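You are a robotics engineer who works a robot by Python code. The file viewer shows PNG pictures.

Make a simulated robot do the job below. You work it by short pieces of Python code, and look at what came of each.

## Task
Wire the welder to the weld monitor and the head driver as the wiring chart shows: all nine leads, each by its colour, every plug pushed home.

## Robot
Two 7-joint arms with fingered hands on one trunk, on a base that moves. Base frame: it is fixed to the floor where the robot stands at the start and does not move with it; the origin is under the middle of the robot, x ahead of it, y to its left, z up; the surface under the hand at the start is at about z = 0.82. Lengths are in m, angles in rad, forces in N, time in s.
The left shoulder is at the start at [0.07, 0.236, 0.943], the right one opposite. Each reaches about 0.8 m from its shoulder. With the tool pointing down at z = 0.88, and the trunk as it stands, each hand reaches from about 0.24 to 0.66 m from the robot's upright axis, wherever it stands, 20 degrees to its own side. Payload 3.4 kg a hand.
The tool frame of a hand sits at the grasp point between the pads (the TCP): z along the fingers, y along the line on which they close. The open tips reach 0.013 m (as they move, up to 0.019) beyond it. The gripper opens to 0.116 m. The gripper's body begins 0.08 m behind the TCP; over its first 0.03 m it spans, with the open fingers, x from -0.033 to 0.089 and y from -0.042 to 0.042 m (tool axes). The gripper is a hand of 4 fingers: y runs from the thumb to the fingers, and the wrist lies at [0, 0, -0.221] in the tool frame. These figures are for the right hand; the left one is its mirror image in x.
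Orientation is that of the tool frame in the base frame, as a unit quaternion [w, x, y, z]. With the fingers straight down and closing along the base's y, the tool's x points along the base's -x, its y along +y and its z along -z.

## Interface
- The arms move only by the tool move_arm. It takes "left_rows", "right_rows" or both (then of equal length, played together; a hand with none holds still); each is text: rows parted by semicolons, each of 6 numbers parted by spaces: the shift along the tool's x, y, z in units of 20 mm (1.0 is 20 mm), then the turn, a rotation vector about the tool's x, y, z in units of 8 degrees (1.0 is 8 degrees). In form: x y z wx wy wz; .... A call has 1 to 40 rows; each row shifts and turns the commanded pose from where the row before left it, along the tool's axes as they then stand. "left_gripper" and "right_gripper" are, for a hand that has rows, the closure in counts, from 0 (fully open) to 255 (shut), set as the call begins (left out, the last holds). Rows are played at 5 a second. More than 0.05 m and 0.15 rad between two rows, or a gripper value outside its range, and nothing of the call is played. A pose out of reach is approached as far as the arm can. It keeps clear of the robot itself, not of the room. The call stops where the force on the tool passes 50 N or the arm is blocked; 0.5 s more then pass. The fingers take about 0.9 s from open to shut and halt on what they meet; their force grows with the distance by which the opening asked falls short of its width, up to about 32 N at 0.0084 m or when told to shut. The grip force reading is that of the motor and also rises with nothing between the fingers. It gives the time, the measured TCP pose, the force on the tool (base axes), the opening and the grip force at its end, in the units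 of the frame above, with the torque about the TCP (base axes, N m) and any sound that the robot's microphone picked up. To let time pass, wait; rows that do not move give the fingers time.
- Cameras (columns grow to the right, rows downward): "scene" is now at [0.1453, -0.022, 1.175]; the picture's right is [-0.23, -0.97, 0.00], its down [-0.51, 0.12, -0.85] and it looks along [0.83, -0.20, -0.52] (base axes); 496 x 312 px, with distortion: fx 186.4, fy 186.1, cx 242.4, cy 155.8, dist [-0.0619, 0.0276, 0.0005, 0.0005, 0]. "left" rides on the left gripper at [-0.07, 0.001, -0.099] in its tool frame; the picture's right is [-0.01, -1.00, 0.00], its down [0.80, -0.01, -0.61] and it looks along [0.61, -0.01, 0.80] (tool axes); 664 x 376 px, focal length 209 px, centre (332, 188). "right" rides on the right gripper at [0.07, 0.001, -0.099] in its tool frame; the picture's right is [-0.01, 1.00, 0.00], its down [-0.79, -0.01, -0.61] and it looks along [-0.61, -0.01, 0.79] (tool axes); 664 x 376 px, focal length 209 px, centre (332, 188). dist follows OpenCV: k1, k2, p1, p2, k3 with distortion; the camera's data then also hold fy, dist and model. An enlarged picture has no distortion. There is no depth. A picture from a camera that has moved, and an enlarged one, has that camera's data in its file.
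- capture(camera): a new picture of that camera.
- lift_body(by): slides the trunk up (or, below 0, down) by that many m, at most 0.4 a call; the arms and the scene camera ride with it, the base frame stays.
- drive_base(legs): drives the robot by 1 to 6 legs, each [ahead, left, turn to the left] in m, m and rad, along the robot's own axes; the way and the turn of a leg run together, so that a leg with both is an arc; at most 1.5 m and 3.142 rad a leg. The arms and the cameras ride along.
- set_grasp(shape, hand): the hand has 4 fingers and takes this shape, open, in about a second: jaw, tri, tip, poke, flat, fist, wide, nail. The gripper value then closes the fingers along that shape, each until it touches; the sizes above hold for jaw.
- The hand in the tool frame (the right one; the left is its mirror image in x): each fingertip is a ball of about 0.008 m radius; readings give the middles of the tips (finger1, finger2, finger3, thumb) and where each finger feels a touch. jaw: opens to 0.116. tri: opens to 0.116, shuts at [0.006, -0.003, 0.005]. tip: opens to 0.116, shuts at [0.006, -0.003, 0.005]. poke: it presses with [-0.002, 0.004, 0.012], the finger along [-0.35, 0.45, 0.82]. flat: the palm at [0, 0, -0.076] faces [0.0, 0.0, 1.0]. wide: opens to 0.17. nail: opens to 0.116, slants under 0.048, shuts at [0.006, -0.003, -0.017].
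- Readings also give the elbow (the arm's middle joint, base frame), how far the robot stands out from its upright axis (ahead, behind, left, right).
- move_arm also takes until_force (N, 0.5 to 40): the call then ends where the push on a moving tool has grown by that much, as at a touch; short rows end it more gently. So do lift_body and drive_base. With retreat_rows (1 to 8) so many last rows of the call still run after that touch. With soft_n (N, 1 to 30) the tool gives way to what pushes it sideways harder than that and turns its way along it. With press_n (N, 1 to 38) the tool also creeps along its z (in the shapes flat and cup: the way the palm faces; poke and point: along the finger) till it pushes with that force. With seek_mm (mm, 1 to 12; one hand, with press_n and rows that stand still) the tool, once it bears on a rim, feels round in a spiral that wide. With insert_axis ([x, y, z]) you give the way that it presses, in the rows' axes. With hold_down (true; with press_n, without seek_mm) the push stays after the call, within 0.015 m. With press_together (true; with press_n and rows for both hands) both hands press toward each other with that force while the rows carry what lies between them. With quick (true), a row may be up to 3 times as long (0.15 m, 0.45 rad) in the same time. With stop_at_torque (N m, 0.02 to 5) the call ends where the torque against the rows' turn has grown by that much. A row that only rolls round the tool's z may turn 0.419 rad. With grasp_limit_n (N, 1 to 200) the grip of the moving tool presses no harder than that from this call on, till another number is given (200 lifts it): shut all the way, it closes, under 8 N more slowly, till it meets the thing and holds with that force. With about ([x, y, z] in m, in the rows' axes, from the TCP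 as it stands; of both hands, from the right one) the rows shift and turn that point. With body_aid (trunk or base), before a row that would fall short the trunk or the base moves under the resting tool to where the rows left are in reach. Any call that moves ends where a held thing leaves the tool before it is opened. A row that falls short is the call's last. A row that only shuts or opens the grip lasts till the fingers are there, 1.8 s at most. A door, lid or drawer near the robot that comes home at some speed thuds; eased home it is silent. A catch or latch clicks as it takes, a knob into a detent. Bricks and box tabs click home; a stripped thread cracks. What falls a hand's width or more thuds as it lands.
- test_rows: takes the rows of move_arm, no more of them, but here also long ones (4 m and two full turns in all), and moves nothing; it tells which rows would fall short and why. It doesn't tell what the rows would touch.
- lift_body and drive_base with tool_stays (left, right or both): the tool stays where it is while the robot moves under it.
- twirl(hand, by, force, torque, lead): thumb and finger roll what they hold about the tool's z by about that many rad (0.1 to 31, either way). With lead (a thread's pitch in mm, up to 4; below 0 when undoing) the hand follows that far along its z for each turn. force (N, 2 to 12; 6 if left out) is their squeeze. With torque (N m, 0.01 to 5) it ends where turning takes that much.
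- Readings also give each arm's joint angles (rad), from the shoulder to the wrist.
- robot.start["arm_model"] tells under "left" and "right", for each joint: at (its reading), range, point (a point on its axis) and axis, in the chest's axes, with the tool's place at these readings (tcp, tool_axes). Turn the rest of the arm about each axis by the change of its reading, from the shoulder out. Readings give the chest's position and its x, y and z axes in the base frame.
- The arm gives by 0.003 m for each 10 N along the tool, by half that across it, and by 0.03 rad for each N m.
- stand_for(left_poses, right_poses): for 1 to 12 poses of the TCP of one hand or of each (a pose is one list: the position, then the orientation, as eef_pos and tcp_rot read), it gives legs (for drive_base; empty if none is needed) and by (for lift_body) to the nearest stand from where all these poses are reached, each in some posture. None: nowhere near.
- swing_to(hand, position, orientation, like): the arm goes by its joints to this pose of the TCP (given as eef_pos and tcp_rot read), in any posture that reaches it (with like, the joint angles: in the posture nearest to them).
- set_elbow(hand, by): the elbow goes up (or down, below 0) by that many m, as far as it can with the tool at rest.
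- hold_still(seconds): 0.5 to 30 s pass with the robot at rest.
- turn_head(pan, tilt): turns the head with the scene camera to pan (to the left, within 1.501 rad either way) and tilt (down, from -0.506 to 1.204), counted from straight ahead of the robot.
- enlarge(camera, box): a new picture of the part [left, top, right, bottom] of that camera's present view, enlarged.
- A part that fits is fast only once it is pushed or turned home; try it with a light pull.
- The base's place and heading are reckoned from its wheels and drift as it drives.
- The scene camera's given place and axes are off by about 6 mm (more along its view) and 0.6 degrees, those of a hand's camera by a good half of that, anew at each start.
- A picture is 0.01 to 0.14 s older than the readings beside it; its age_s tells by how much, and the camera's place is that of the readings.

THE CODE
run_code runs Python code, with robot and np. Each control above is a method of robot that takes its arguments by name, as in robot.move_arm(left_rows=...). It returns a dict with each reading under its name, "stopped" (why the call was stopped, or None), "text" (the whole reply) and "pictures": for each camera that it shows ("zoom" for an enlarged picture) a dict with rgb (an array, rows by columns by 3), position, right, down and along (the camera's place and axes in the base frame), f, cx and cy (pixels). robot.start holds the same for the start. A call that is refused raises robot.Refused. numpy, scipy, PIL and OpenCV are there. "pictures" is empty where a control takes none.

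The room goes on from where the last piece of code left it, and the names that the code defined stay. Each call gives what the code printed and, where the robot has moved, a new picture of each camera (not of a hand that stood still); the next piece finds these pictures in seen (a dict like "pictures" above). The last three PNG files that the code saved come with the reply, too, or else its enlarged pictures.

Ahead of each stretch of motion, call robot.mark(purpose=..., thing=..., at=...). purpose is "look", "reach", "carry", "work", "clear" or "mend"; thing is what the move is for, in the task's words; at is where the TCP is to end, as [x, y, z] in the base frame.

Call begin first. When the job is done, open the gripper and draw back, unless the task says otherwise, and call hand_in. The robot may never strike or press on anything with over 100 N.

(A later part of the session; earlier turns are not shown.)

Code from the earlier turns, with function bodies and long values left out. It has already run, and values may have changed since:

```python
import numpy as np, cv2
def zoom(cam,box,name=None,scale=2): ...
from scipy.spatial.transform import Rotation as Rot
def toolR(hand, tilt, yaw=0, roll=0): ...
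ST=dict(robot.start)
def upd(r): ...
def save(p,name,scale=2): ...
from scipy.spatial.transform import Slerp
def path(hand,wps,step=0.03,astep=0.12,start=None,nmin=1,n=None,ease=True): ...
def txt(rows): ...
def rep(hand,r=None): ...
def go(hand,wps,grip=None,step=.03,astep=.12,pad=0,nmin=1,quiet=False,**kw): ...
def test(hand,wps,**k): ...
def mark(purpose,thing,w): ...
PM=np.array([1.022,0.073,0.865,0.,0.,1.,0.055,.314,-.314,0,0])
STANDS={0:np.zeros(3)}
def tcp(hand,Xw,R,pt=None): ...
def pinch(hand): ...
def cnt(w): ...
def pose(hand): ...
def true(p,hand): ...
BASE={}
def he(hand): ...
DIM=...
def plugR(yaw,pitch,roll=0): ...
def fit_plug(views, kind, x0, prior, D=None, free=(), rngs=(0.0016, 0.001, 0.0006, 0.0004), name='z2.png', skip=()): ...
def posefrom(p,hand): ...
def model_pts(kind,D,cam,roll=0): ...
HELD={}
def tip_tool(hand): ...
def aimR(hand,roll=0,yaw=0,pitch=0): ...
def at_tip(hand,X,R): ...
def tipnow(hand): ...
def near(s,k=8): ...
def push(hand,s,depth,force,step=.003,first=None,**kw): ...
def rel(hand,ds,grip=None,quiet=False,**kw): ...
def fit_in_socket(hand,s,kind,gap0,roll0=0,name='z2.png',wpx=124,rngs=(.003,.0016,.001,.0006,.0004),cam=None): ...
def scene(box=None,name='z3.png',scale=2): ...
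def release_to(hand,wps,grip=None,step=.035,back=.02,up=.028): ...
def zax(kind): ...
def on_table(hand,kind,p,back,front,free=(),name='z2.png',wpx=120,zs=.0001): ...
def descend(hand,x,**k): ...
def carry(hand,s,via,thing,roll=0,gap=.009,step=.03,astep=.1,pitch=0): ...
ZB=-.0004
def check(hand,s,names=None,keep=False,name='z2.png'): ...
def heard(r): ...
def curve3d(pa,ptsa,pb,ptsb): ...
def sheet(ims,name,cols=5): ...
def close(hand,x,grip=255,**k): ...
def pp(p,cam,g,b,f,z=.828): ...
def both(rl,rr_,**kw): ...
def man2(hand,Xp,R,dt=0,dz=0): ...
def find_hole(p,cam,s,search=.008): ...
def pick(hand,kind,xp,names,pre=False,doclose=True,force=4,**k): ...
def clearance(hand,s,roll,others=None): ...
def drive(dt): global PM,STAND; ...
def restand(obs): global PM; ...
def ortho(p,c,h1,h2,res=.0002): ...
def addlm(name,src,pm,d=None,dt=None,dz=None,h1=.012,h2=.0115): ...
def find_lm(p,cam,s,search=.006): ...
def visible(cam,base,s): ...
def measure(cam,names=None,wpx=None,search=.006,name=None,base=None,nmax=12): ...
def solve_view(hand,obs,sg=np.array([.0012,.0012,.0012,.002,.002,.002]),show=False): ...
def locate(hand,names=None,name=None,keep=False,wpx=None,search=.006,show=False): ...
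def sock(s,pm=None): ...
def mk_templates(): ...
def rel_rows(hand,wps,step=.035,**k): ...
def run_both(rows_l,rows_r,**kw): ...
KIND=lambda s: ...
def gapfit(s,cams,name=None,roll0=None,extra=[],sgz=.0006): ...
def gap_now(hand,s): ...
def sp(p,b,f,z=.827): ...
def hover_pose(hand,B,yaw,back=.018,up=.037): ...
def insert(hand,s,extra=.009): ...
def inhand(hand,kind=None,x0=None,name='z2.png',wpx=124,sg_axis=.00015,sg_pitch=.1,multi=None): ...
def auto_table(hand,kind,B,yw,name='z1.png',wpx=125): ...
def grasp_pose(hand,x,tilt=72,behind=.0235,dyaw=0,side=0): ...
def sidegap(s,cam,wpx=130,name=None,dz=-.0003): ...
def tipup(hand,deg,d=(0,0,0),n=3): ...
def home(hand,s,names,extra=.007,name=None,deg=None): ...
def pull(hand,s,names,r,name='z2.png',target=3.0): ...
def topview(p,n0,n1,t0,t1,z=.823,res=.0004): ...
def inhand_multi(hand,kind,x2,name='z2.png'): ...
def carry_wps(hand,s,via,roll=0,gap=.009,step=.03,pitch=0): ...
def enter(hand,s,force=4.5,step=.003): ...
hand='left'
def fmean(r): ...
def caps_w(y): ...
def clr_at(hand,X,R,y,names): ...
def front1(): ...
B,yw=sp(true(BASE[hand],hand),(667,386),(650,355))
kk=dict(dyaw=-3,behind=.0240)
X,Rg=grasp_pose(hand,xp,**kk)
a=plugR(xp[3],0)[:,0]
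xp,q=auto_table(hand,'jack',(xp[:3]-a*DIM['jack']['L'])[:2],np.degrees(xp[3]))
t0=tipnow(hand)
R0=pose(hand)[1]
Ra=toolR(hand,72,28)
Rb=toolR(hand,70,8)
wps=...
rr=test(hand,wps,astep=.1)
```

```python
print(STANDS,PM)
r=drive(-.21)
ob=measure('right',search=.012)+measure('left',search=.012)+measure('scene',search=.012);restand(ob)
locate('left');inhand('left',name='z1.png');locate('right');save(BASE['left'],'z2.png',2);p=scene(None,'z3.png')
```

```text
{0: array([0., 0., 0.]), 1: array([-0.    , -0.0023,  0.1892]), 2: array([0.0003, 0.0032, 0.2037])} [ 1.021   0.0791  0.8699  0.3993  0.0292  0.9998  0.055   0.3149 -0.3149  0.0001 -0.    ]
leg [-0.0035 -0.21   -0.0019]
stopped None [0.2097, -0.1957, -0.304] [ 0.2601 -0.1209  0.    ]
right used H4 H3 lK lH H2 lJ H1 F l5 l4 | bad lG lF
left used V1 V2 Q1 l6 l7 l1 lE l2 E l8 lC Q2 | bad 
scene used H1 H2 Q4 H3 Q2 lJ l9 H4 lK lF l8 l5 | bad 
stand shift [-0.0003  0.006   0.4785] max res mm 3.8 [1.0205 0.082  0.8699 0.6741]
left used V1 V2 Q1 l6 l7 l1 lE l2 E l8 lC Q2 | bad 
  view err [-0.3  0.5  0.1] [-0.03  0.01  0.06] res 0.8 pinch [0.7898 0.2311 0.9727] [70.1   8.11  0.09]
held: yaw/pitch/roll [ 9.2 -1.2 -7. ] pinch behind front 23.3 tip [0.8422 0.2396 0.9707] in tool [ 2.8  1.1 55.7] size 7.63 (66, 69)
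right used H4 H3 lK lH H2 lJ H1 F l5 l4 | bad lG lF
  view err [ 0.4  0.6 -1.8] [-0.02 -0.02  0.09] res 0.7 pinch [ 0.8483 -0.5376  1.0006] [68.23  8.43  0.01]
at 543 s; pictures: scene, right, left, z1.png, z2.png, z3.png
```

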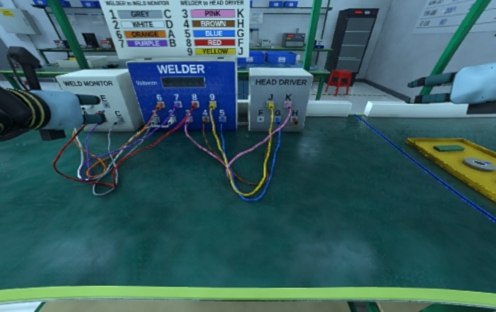

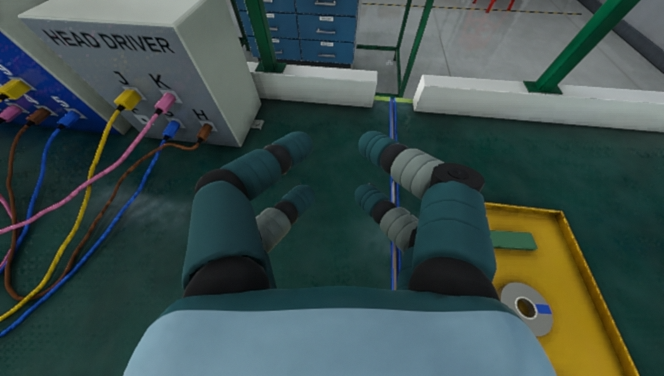

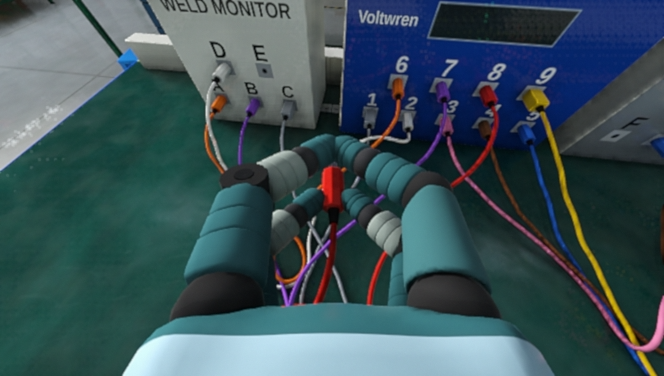

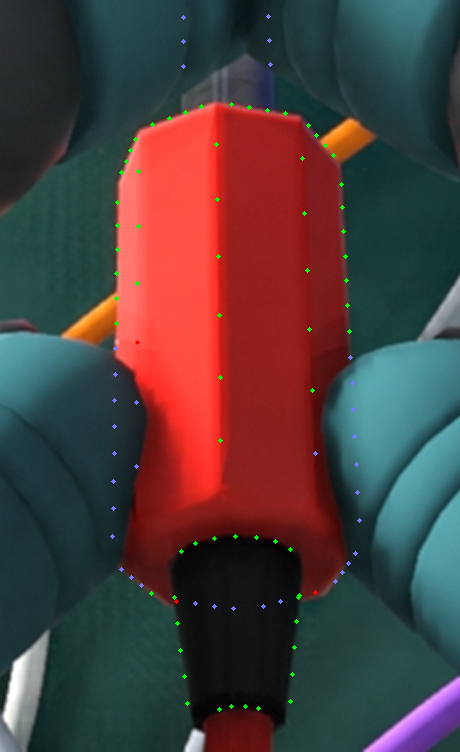

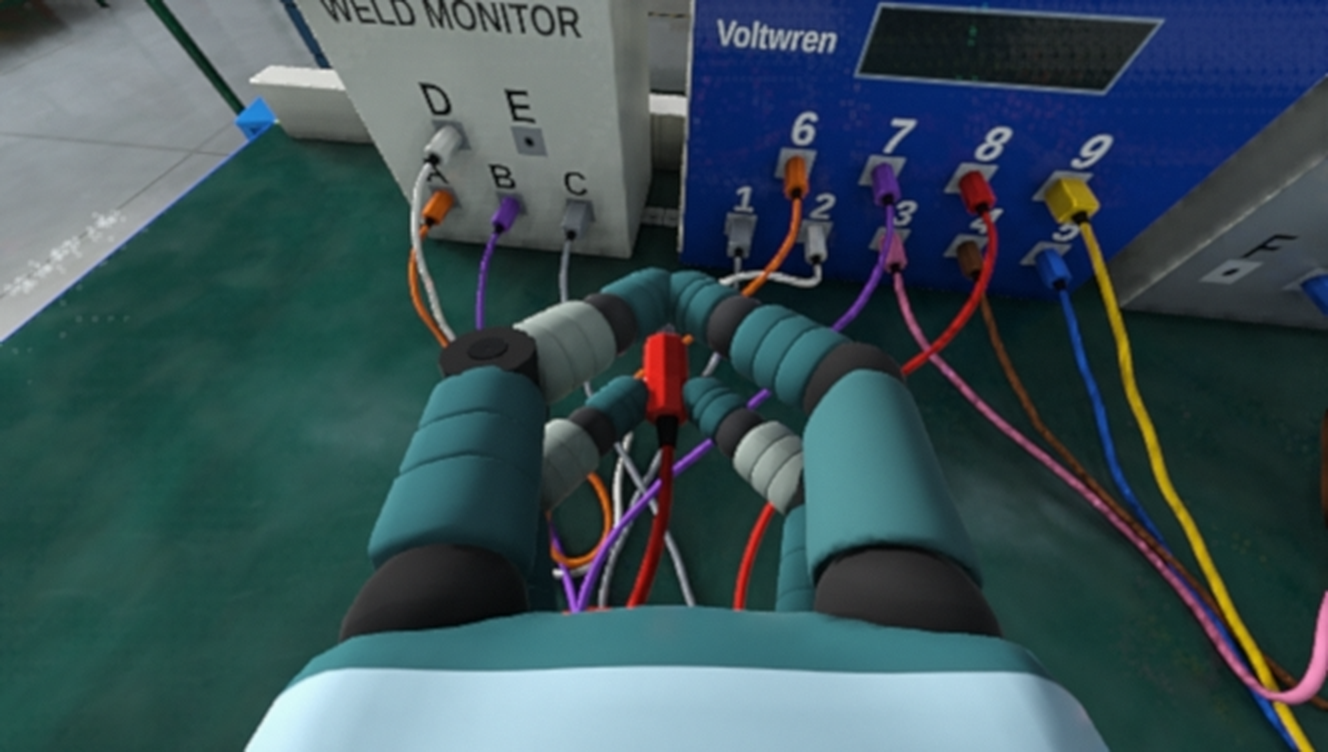

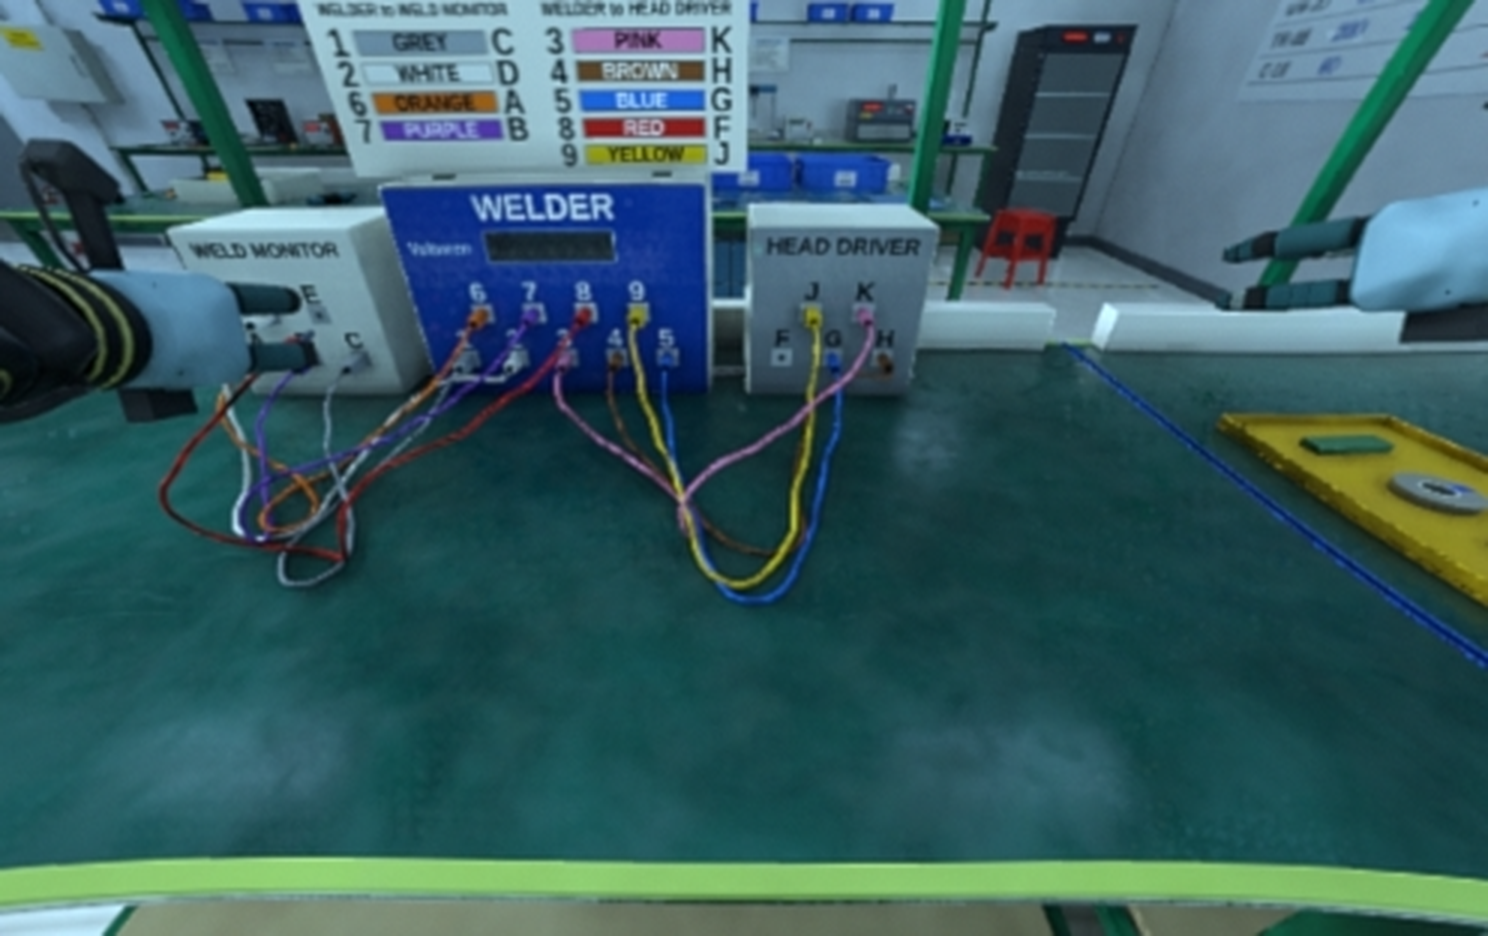

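```python
import inspect
print(hand, pinch(hand), tipnow(hand), sock('F'), sock('J'))
```

```text
left [0.7898 0.2311 0.9727] [0.8422 0.2396 0.9707] [ 1.0234 -0.1729  0.8697] [ 1.0238 -0.2029  0.9247]
at 543 s; pictures: none, as the robot has not moved
```

```python
scene(None,'z3.png')
```

```text
at 543 s; pictures: z3.png
```

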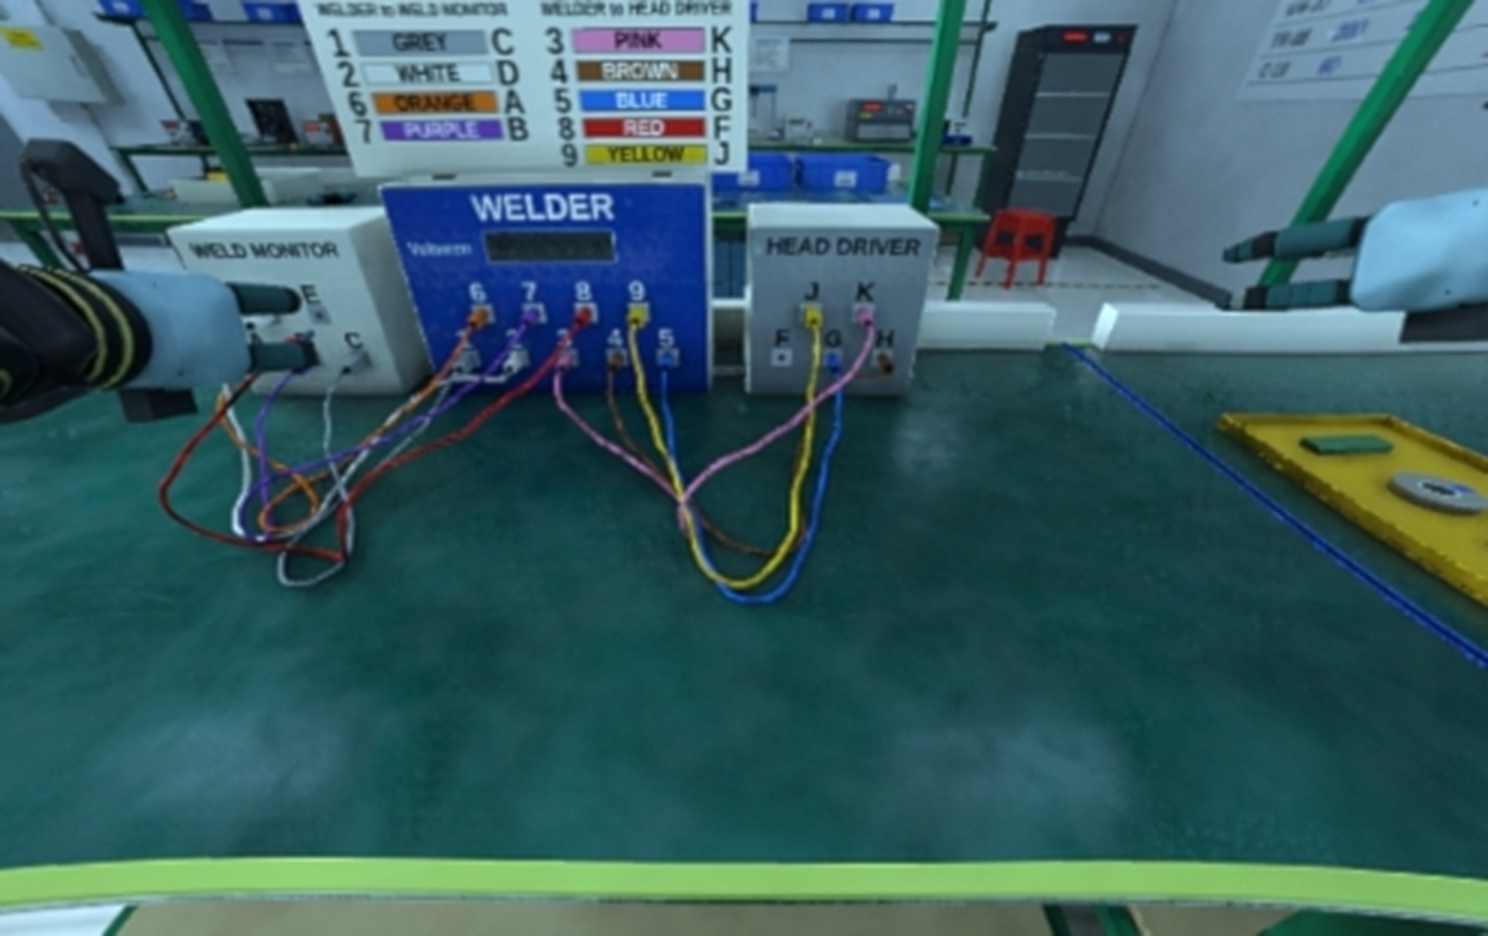

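```python
scene([30,90,330,210],'z1.png',5)
from PIL import Image
pr=robot.capture(camera='right')['pictures']['right']
Image.fromarray(pr['rgb']).resize((1328,752)).save('z2.png')
pl_=robot.capture(camera='left')['pictures']['left']
Image.fromarray(pl_['rgb']).resize((1328,752)).save('z3.png')
```

```text
at 543 s; pictures: z2.png, z3.png
```

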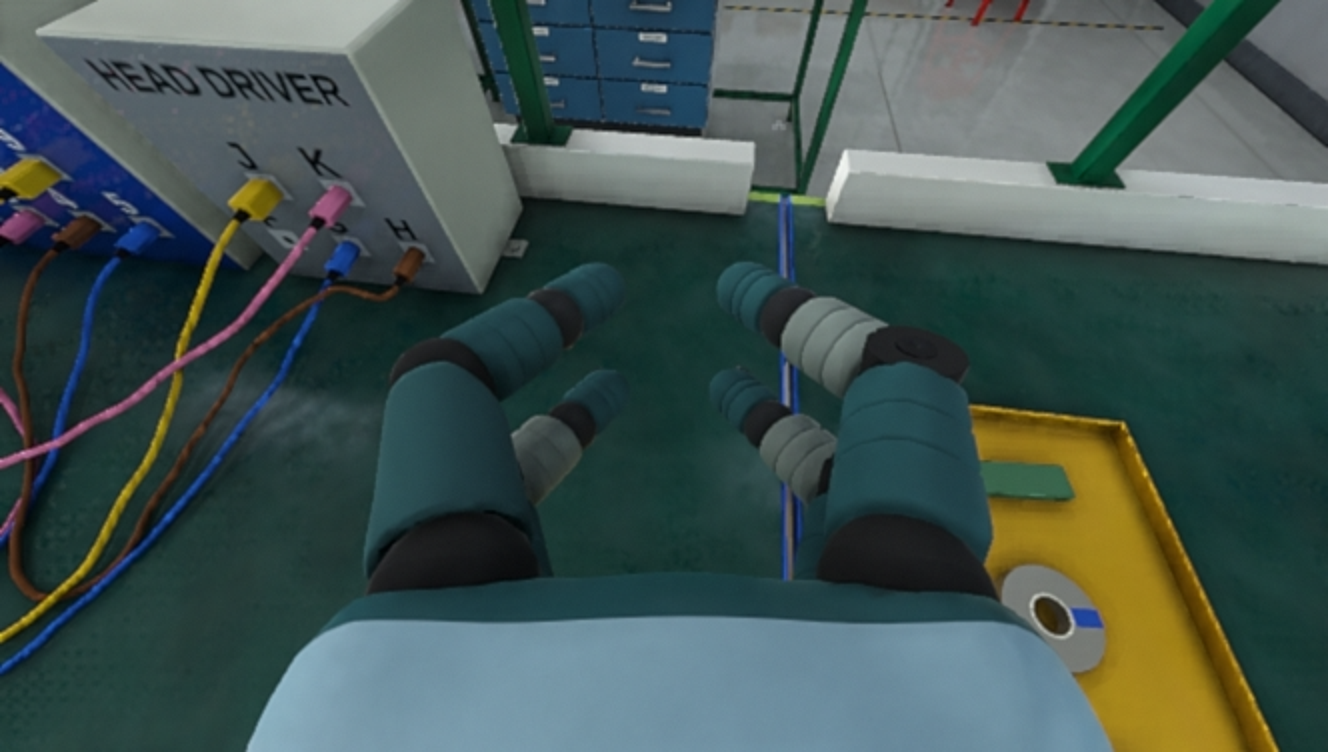

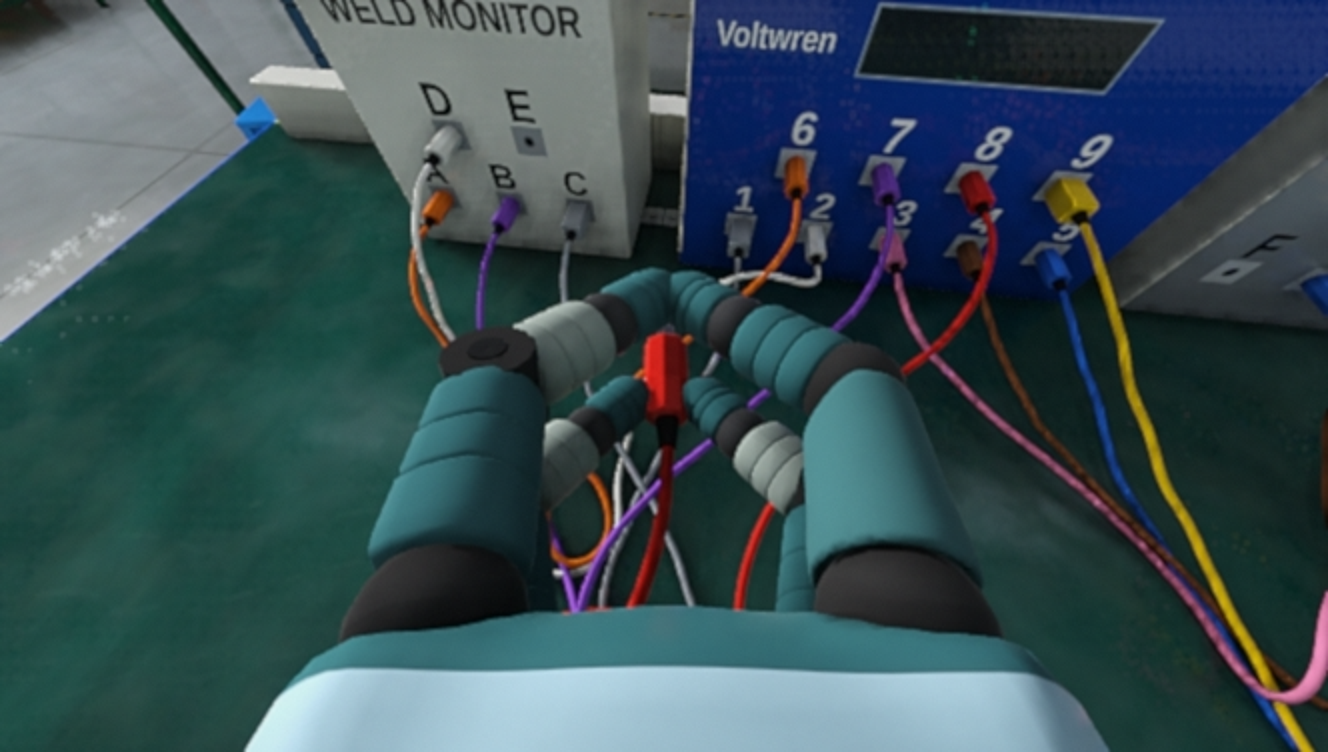

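```python
s='F';thing='red lead, second plug'
print(clearance(hand,'F',-33))
Ri=aimR(hand,-33);R0_=pose(hand)[1]
sl=Slerp([0,1],Rot.from_matrix(np.array([R0_,Ri])))
def W(X,f,st=.03):
    R=sl([f]).as_matrix()[0];return (at_tip(hand,X,R),R,st)
S=sock('F')+[0,0,ZB]
w1=[W((.842,.215,.973),0,.014),W((.845,.12,.975),.15),W((.865,.03,.972),.35)]
w2=[W((.91,-.06,.955),.65),W((.955,-.125,.92),.92),W((.985,-.15,.885),1,.02),W(S-[.009,0,0],1,.014)]
rr=test(hand,w1+w2,step=.03,astep=.1)
if 'every row' in rr['text']:
    mark('carry',thing,w2[-1][0])
    r=go(hand,w1,step=.03,astep=.1)
    scene([30,90,330,210],'z1.png',5)
```

```text
{'G': np.float64(28.6), 'J': np.float64(8.1)}
21 rows: every row is in reach
left fingertips at the last pose, as now bent (base frame): [[0.876, -0.444, 0.899], [0.86, -0.453, 0.864], [0.854, -0.472, 0.877], [0.872, -0.451, 0.904]]
left P [0.8132 0.0296 0.9931] tilt/yaw/roll [ 70.1    5.25 -11.59] F [ 0.1 -0.1 -0.5] w 0.0049 gf 32.3 elb [0.51 0.3  0.99] t 545.4
['left_touch: [-, [0.0195, 0.0069, 0.0043], [0.0189, -0.0069, 0.0048], -]', "left joints allow a turn about the tool's z of: [3.142, -3.665]"]
at 545 s; pictures: scene, left
```

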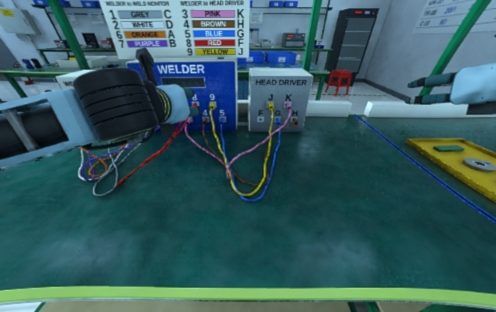

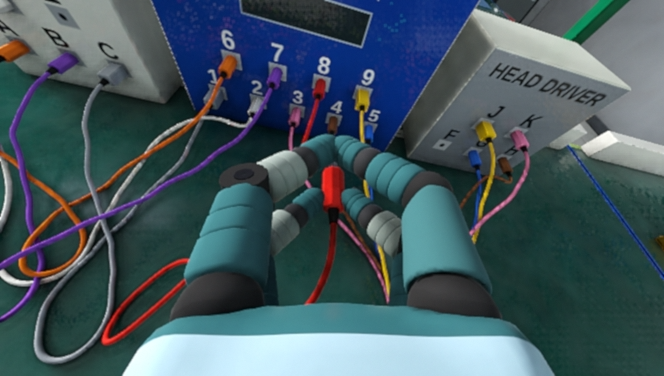

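```python
mark('carry',thing,w2[-1][0])
r=go(hand,w2,step=.03,astep=.1);print(ST[hand+'_joint angles'])
check(hand,s,keep=True)
```

```text
left P [ 0.963  -0.1643  0.8883] tilt/yaw/roll [ 75.28  -0.92 -32.76] F [ 0.3 -0.   0.3] w 0.0049 gf 31.9 elb [0.6  0.14 0.93] t 548.5
['left_touch: [-, [0.0193, 0.0063, 0.0039], [0.0194, -0.0064, 0.0037], -]', "left joints allow a turn about the tool's z of: [4.189, -2.793]"]
[1.663, 0.182, -1.56, 1.344, -2.728, 1.005, 0.37]
left used lJ lF H3 lK H4 | bad 
  view err [ 0.2 -0.2 -1. ] [-0.05 -0.02 -0.02] res 0.8 pinch [ 0.9624 -0.1745  0.87  ] [ 75.3   -0.84 -32.78]
held: yaw/pitch/roll [ -0.9  -0.1 -41. ] pinch behind front 22.7 tip [ 1.0151 -0.1752  0.87  ] in tool [ 3.4  0.1 55.3] size 7.57 (67, 69)
tip - socket [-8.4 -2.4  0.2]
at 549 s; pictures: scene, left, z2.png
```

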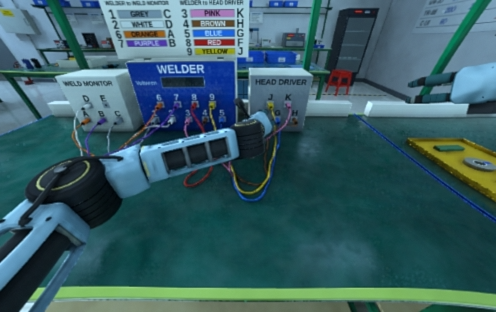

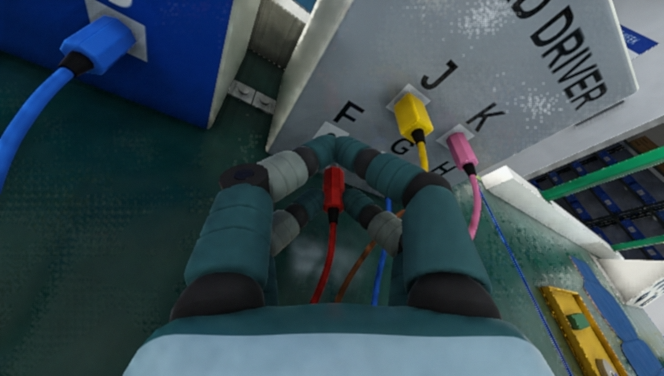

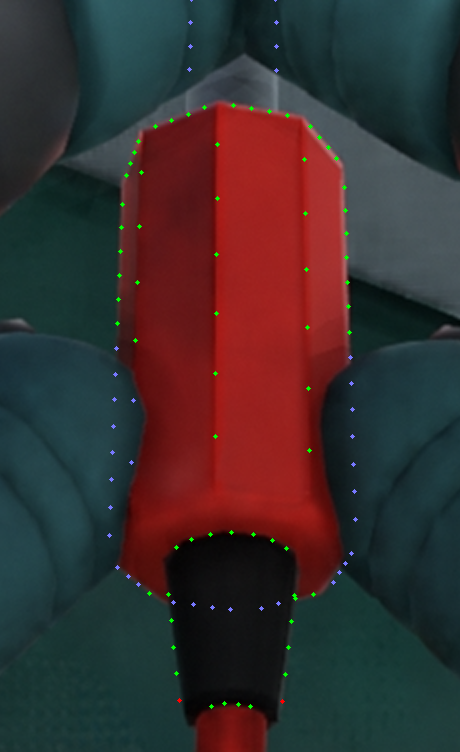

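```python
ok=insert(hand,s);print(ok)
```

```text
left P [ 0.987  -0.1636  0.886 ] tilt/yaw/roll [ 75.18   0.66 -32.63] F [ 2.9 -0.4  0.3] w 0.0049 gf 31.8 elb [0.6  0.13 0.93] t 551.1
STOPPED stopped in row 11 (left hand): the force on the tool changed by as much as was asked; the commanded pose now lies on the row's line, as far along as the tool got
['left_touch: [-, [0.0182, 0.0072, 0.0038], [0.019, -0.0075, 0.0038], -]', "left joints allow a turn about the tool's z of: [4.014, -2.793]", "stopped in row 11 (left hand): the force on the tool changed by as much as was asked; the commanded pose now lies on the row's line, as far along as the tool got"]
depth by reading 15.8 of 29.9
left used lJ H3 lK | bad H4
  view err [ 1.   0.2 -1. ] [0.03 0.02 0.04] res 0.3 pinch [ 0.9866 -0.1732  0.8685] [ 75.24   0.7  -32.6 ]
held: yaw/pitch/roll [ -0.4   0.4 -41. ] pinch behind front 22.8 tip [ 1.0394 -0.1734  0.8689] in tool [ 3.4 -0.9 55.4] size 7.56 (66, 69)
tip - socket [16.  -0.5 -0.9]
left P [ 1.0019 -0.1634  0.8854] tilt/yaw/roll [ 74.79   0.69 -32.63] F [-12.8   2.4  -0.3] w 0.005 gf 32.1 elb [0.6  0.11 0.92] t 553.6
tip clearance 4.9, tilt up 0.2 ['heard: snap'] mean F [-12.5   1.8  -0.1] torque [ 0.04  0.22 -0.11]
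left used lJ H3 lK | bad F
  view err [ 1.  -0.1 -0.9] [0.04 0.02 0.03] res 0.3 pinch [ 1.0025 -0.1737  0.8692] [ 74.8    0.72 -32.6 ]
held: yaw/pitch/roll [  0.5  -0.3 -40.9] pinch behind front 21.7 tip [ 1.0542 -0.1729  0.869 ] in tool [ 3.2  0.3 54.2] size 7.57 (66, 70)
tip - socket [30.7 -0.  -0.7]
gap under load -0.37
pull F [ 2.4 -0.4 -0.1] []
left used lJ H3 lK | bad F H4
  view err [ 0.9 -0.2 -0. ] [0.04 0.01 0.02] res 0.5 pinch [ 1.0017 -0.1736  0.8692] [ 75.41   0.64 -32.95]
held: yaw/pitch/roll [  0.3  -0.2 -41.2] pinch behind front 22.6 tip [ 1.0543 -0.173   0.8691] in tool [ 3.6  0.1 55.2] size 7.57 (63, 68)
depth after pull [30.8 -0.1 -0.7] gap -0.47
True
at 555 s; pictures: scene, left, z1.png, z2.png
```

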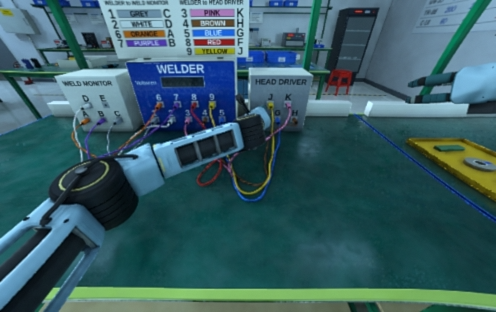

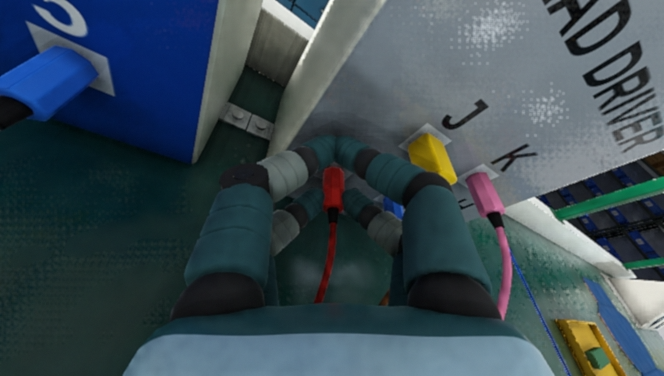

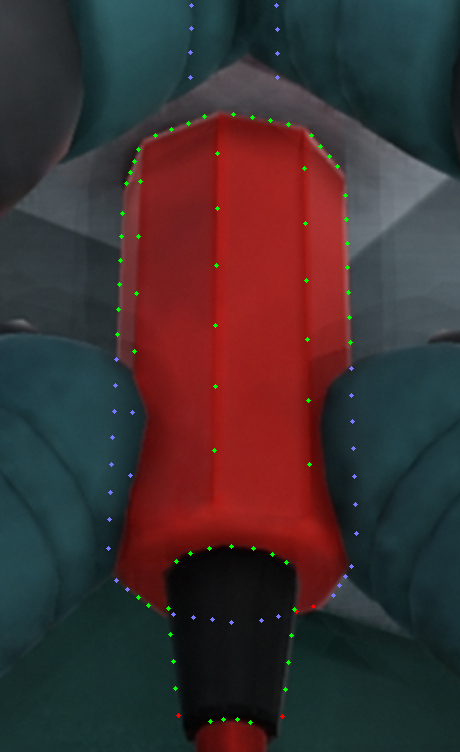

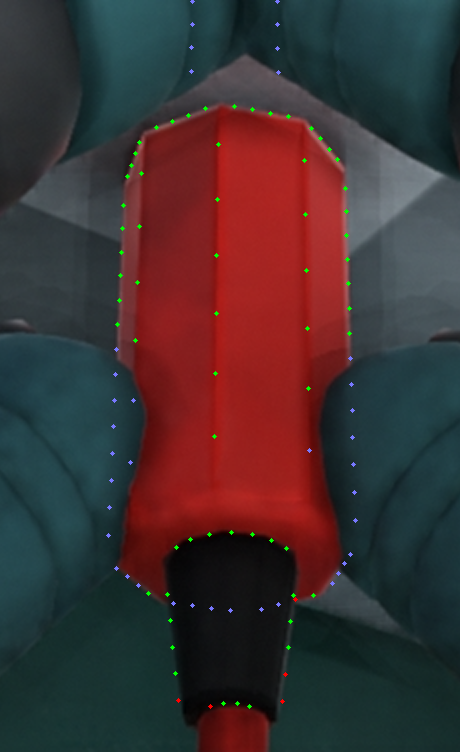

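```python
zoom('right',[0,40,260,300],'z1.png',2)
scene([200,90,320,200],'z2.png',5)
P,R=pose(hand)
for w_ in (.022,.026):
  for d in [(0,0,0),(-.01,.003,.006),(-.02,.008,.014),(-.035,.016,.026),(-.05,.025,.04)]:
    print(w_,d,clr_at(hand,pinch(hand)+d,R,w_/2+.008,['J','G']))
```

```text
0.022 (0, 0, 0) {'J': 2.7, 'G': 24.4}
0.022 (-0.01, 0.003, 0.006) {'J': 10.4, 'G': 32.8}
0.022 (-0.02, 0.008, 0.014) {'J': 17.0, 'G': 42.3}
0.022 (-0.035, 0.016, 0.026) {'J': 26.6, 'G': 59.5}
0.022 (-0.05, 0.025, 0.04) {'J': 38.7, 'G': 78.9}
0.026 (0, 0, 0) {'J': 2.2, 'G': 23.8}
0.026 (-0.01, 0.003, 0.006) {'J': 9.6, 'G': 31.6}
0.026 (-0.02, 0.008, 0.014) {'J': 16.2, 'G': 41.3}
0.026 (-0.035, 0.016, 0.026) {'J': 25.2, 'G': 58.7}
0.026 (-0.05, 0.025, 0.04) {'J': 37.3, 'G': 78.3}
at 555 s; pictures: z1.png
```

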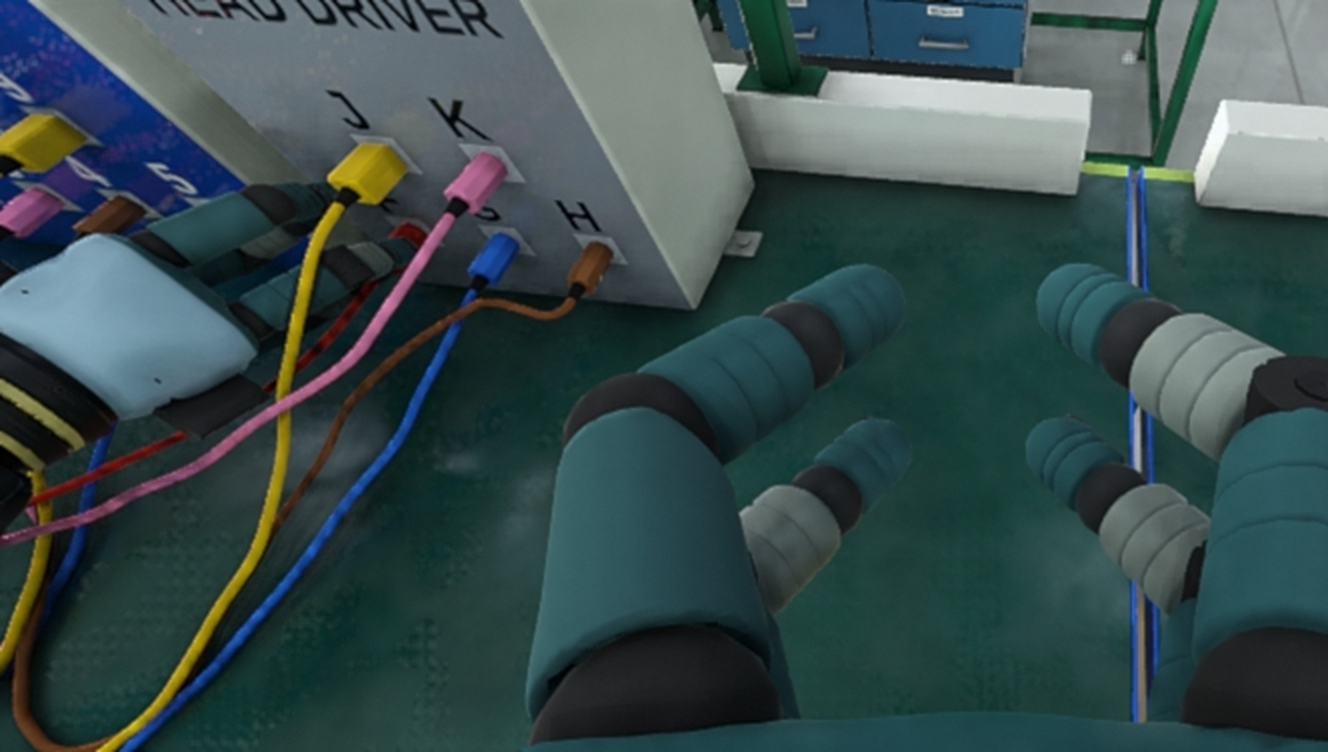

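```python
P,R=pose(hand);X=pinch(hand)
Rf=toolR(hand,70,0,0)
sl=Slerp([0,1],Rot.from_matrix(np.array([R,Rf])))
Rm=sl([.35]).as_matrix()[0]
Xf=np.array([.81,-.01,1.01])
wps=[(P+[-.02,.011,.016],R,.014),(P+[-.05,.032,.045],R,.022),(tcp(hand,[.895,-.095,.965],Rm),Rm,.032),(tcp(hand,Xf,Rf),Rf,.035)]
rows=[np.r_[R.T@np.array([.001,0,0])/.02,0,0,0],np.zeros(6)]+path(hand,wps,step=.035,start=(P+[.001,0,0],R))
rr=robot.test_rows(left_rows=txt(rows));print(len(rows),rr['text'][:300])
if 'every row' in rr['text']:
    mark('clear','red lead, second plug',wps[-1][0])
    r=upd(robot.move_arm(left_rows=txt(rows),left_gripper=cnt(.024)));rep(hand,r);HELD.pop(hand,None);print(heard(r))
    scene(None,'z3.png')
```

```text
14 every row is in reach
left fingertips at the last pose, as now bent (base frame): [[0.776, -0.259, 1.047], [0.766, -0.248, 1.011], [0.758, -0.27, 1.012], [0.772, -0.268, 1.048]]
left P [ 0.8078 -0.0092  1.0316] tilt/yaw/roll [70.09 -0.19  0.18] F [0.2 0.8 0.3] w 0.0247 gf 0.0 elb [0.52 0.27 1.02] t 558.5
["left joints allow a turn about the tool's z of: [2.793, -3.84]"]
[]
at 558 s; pictures: scene, left, z3.png
```

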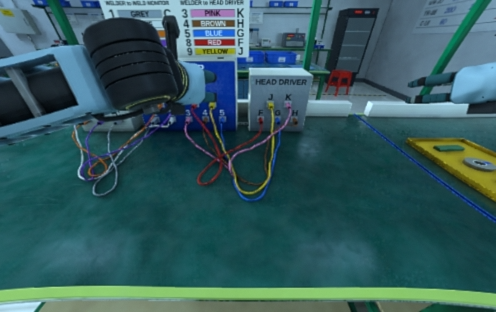

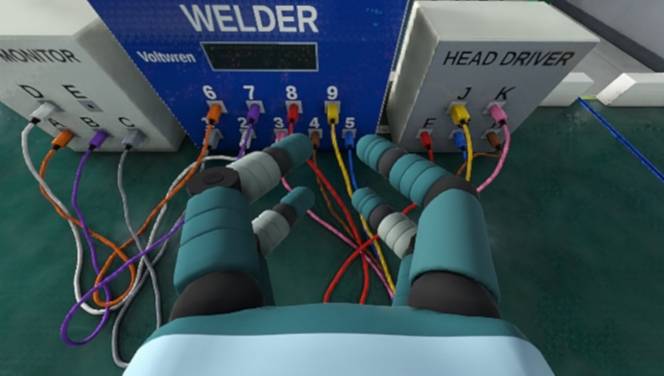

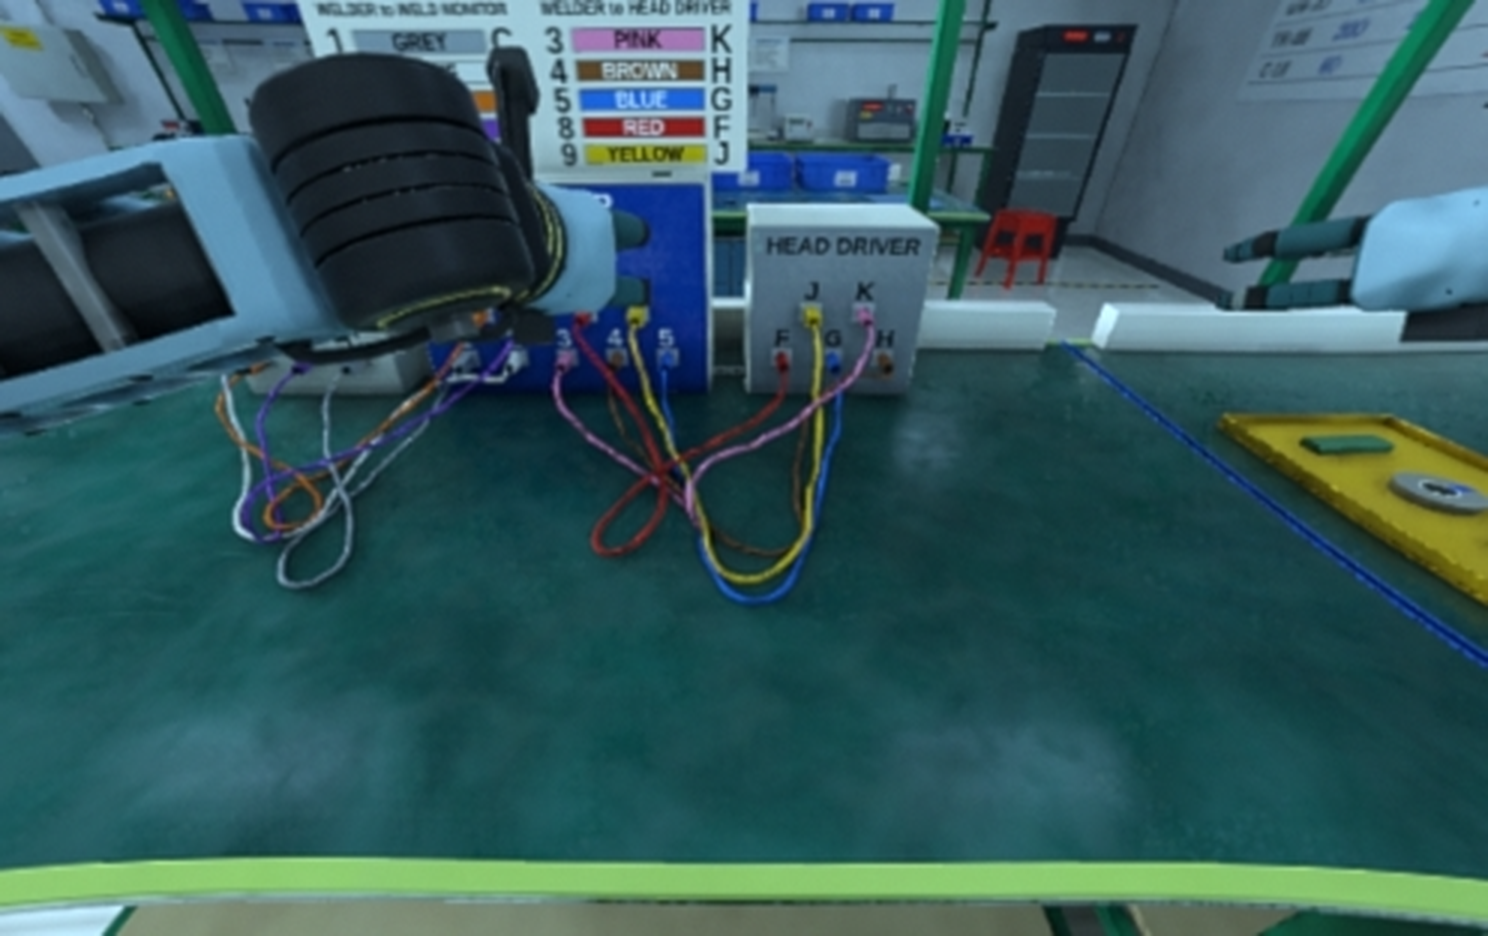

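```python
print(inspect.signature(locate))
locate('left',name=None)
res={}
import io,contextlib
for k in list('123456789')+list('ABCDFGHJK'):
    try:
        res[k]=sidegap(k,'left')
    except Exception as e: print(k,'err',e)
zoom('left',[10,70,170,170],'z1.png',2)
zoom('left',[190,75,375,165],'z2.png',2)
zoom('left',[400,75,540,165],'z3.png',2)
```

```text
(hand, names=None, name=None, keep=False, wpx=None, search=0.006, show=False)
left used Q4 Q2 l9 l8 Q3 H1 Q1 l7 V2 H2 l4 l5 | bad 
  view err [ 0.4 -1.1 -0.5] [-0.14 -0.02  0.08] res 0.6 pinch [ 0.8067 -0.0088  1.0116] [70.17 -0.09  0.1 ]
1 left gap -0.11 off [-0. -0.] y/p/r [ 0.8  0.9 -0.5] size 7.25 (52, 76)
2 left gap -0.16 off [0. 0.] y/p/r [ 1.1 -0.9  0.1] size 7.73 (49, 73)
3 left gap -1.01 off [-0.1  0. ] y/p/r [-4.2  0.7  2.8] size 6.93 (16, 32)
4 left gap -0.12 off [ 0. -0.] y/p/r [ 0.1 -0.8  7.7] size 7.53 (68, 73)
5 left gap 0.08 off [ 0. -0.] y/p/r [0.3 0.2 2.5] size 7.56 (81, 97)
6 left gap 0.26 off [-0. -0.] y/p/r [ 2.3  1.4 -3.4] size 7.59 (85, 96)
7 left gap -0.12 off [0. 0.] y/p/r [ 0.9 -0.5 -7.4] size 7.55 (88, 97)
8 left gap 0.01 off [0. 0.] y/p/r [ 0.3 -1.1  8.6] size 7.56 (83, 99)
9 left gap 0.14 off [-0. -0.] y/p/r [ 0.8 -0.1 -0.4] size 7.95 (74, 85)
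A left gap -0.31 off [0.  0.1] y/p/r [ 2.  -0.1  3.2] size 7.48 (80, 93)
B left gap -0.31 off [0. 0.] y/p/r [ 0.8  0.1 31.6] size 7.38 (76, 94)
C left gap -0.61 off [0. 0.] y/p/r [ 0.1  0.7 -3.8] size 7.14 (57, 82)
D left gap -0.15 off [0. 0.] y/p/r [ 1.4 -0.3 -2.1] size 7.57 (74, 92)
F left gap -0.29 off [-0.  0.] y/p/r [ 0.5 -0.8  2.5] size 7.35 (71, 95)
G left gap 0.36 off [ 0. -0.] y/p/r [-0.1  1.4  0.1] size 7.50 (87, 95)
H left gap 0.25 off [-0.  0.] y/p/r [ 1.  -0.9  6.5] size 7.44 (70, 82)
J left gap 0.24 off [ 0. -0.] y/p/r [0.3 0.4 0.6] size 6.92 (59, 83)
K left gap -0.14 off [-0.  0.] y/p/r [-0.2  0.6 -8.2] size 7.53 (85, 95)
at 558 s; pictures: z1.png, z2.png, z3.png
```

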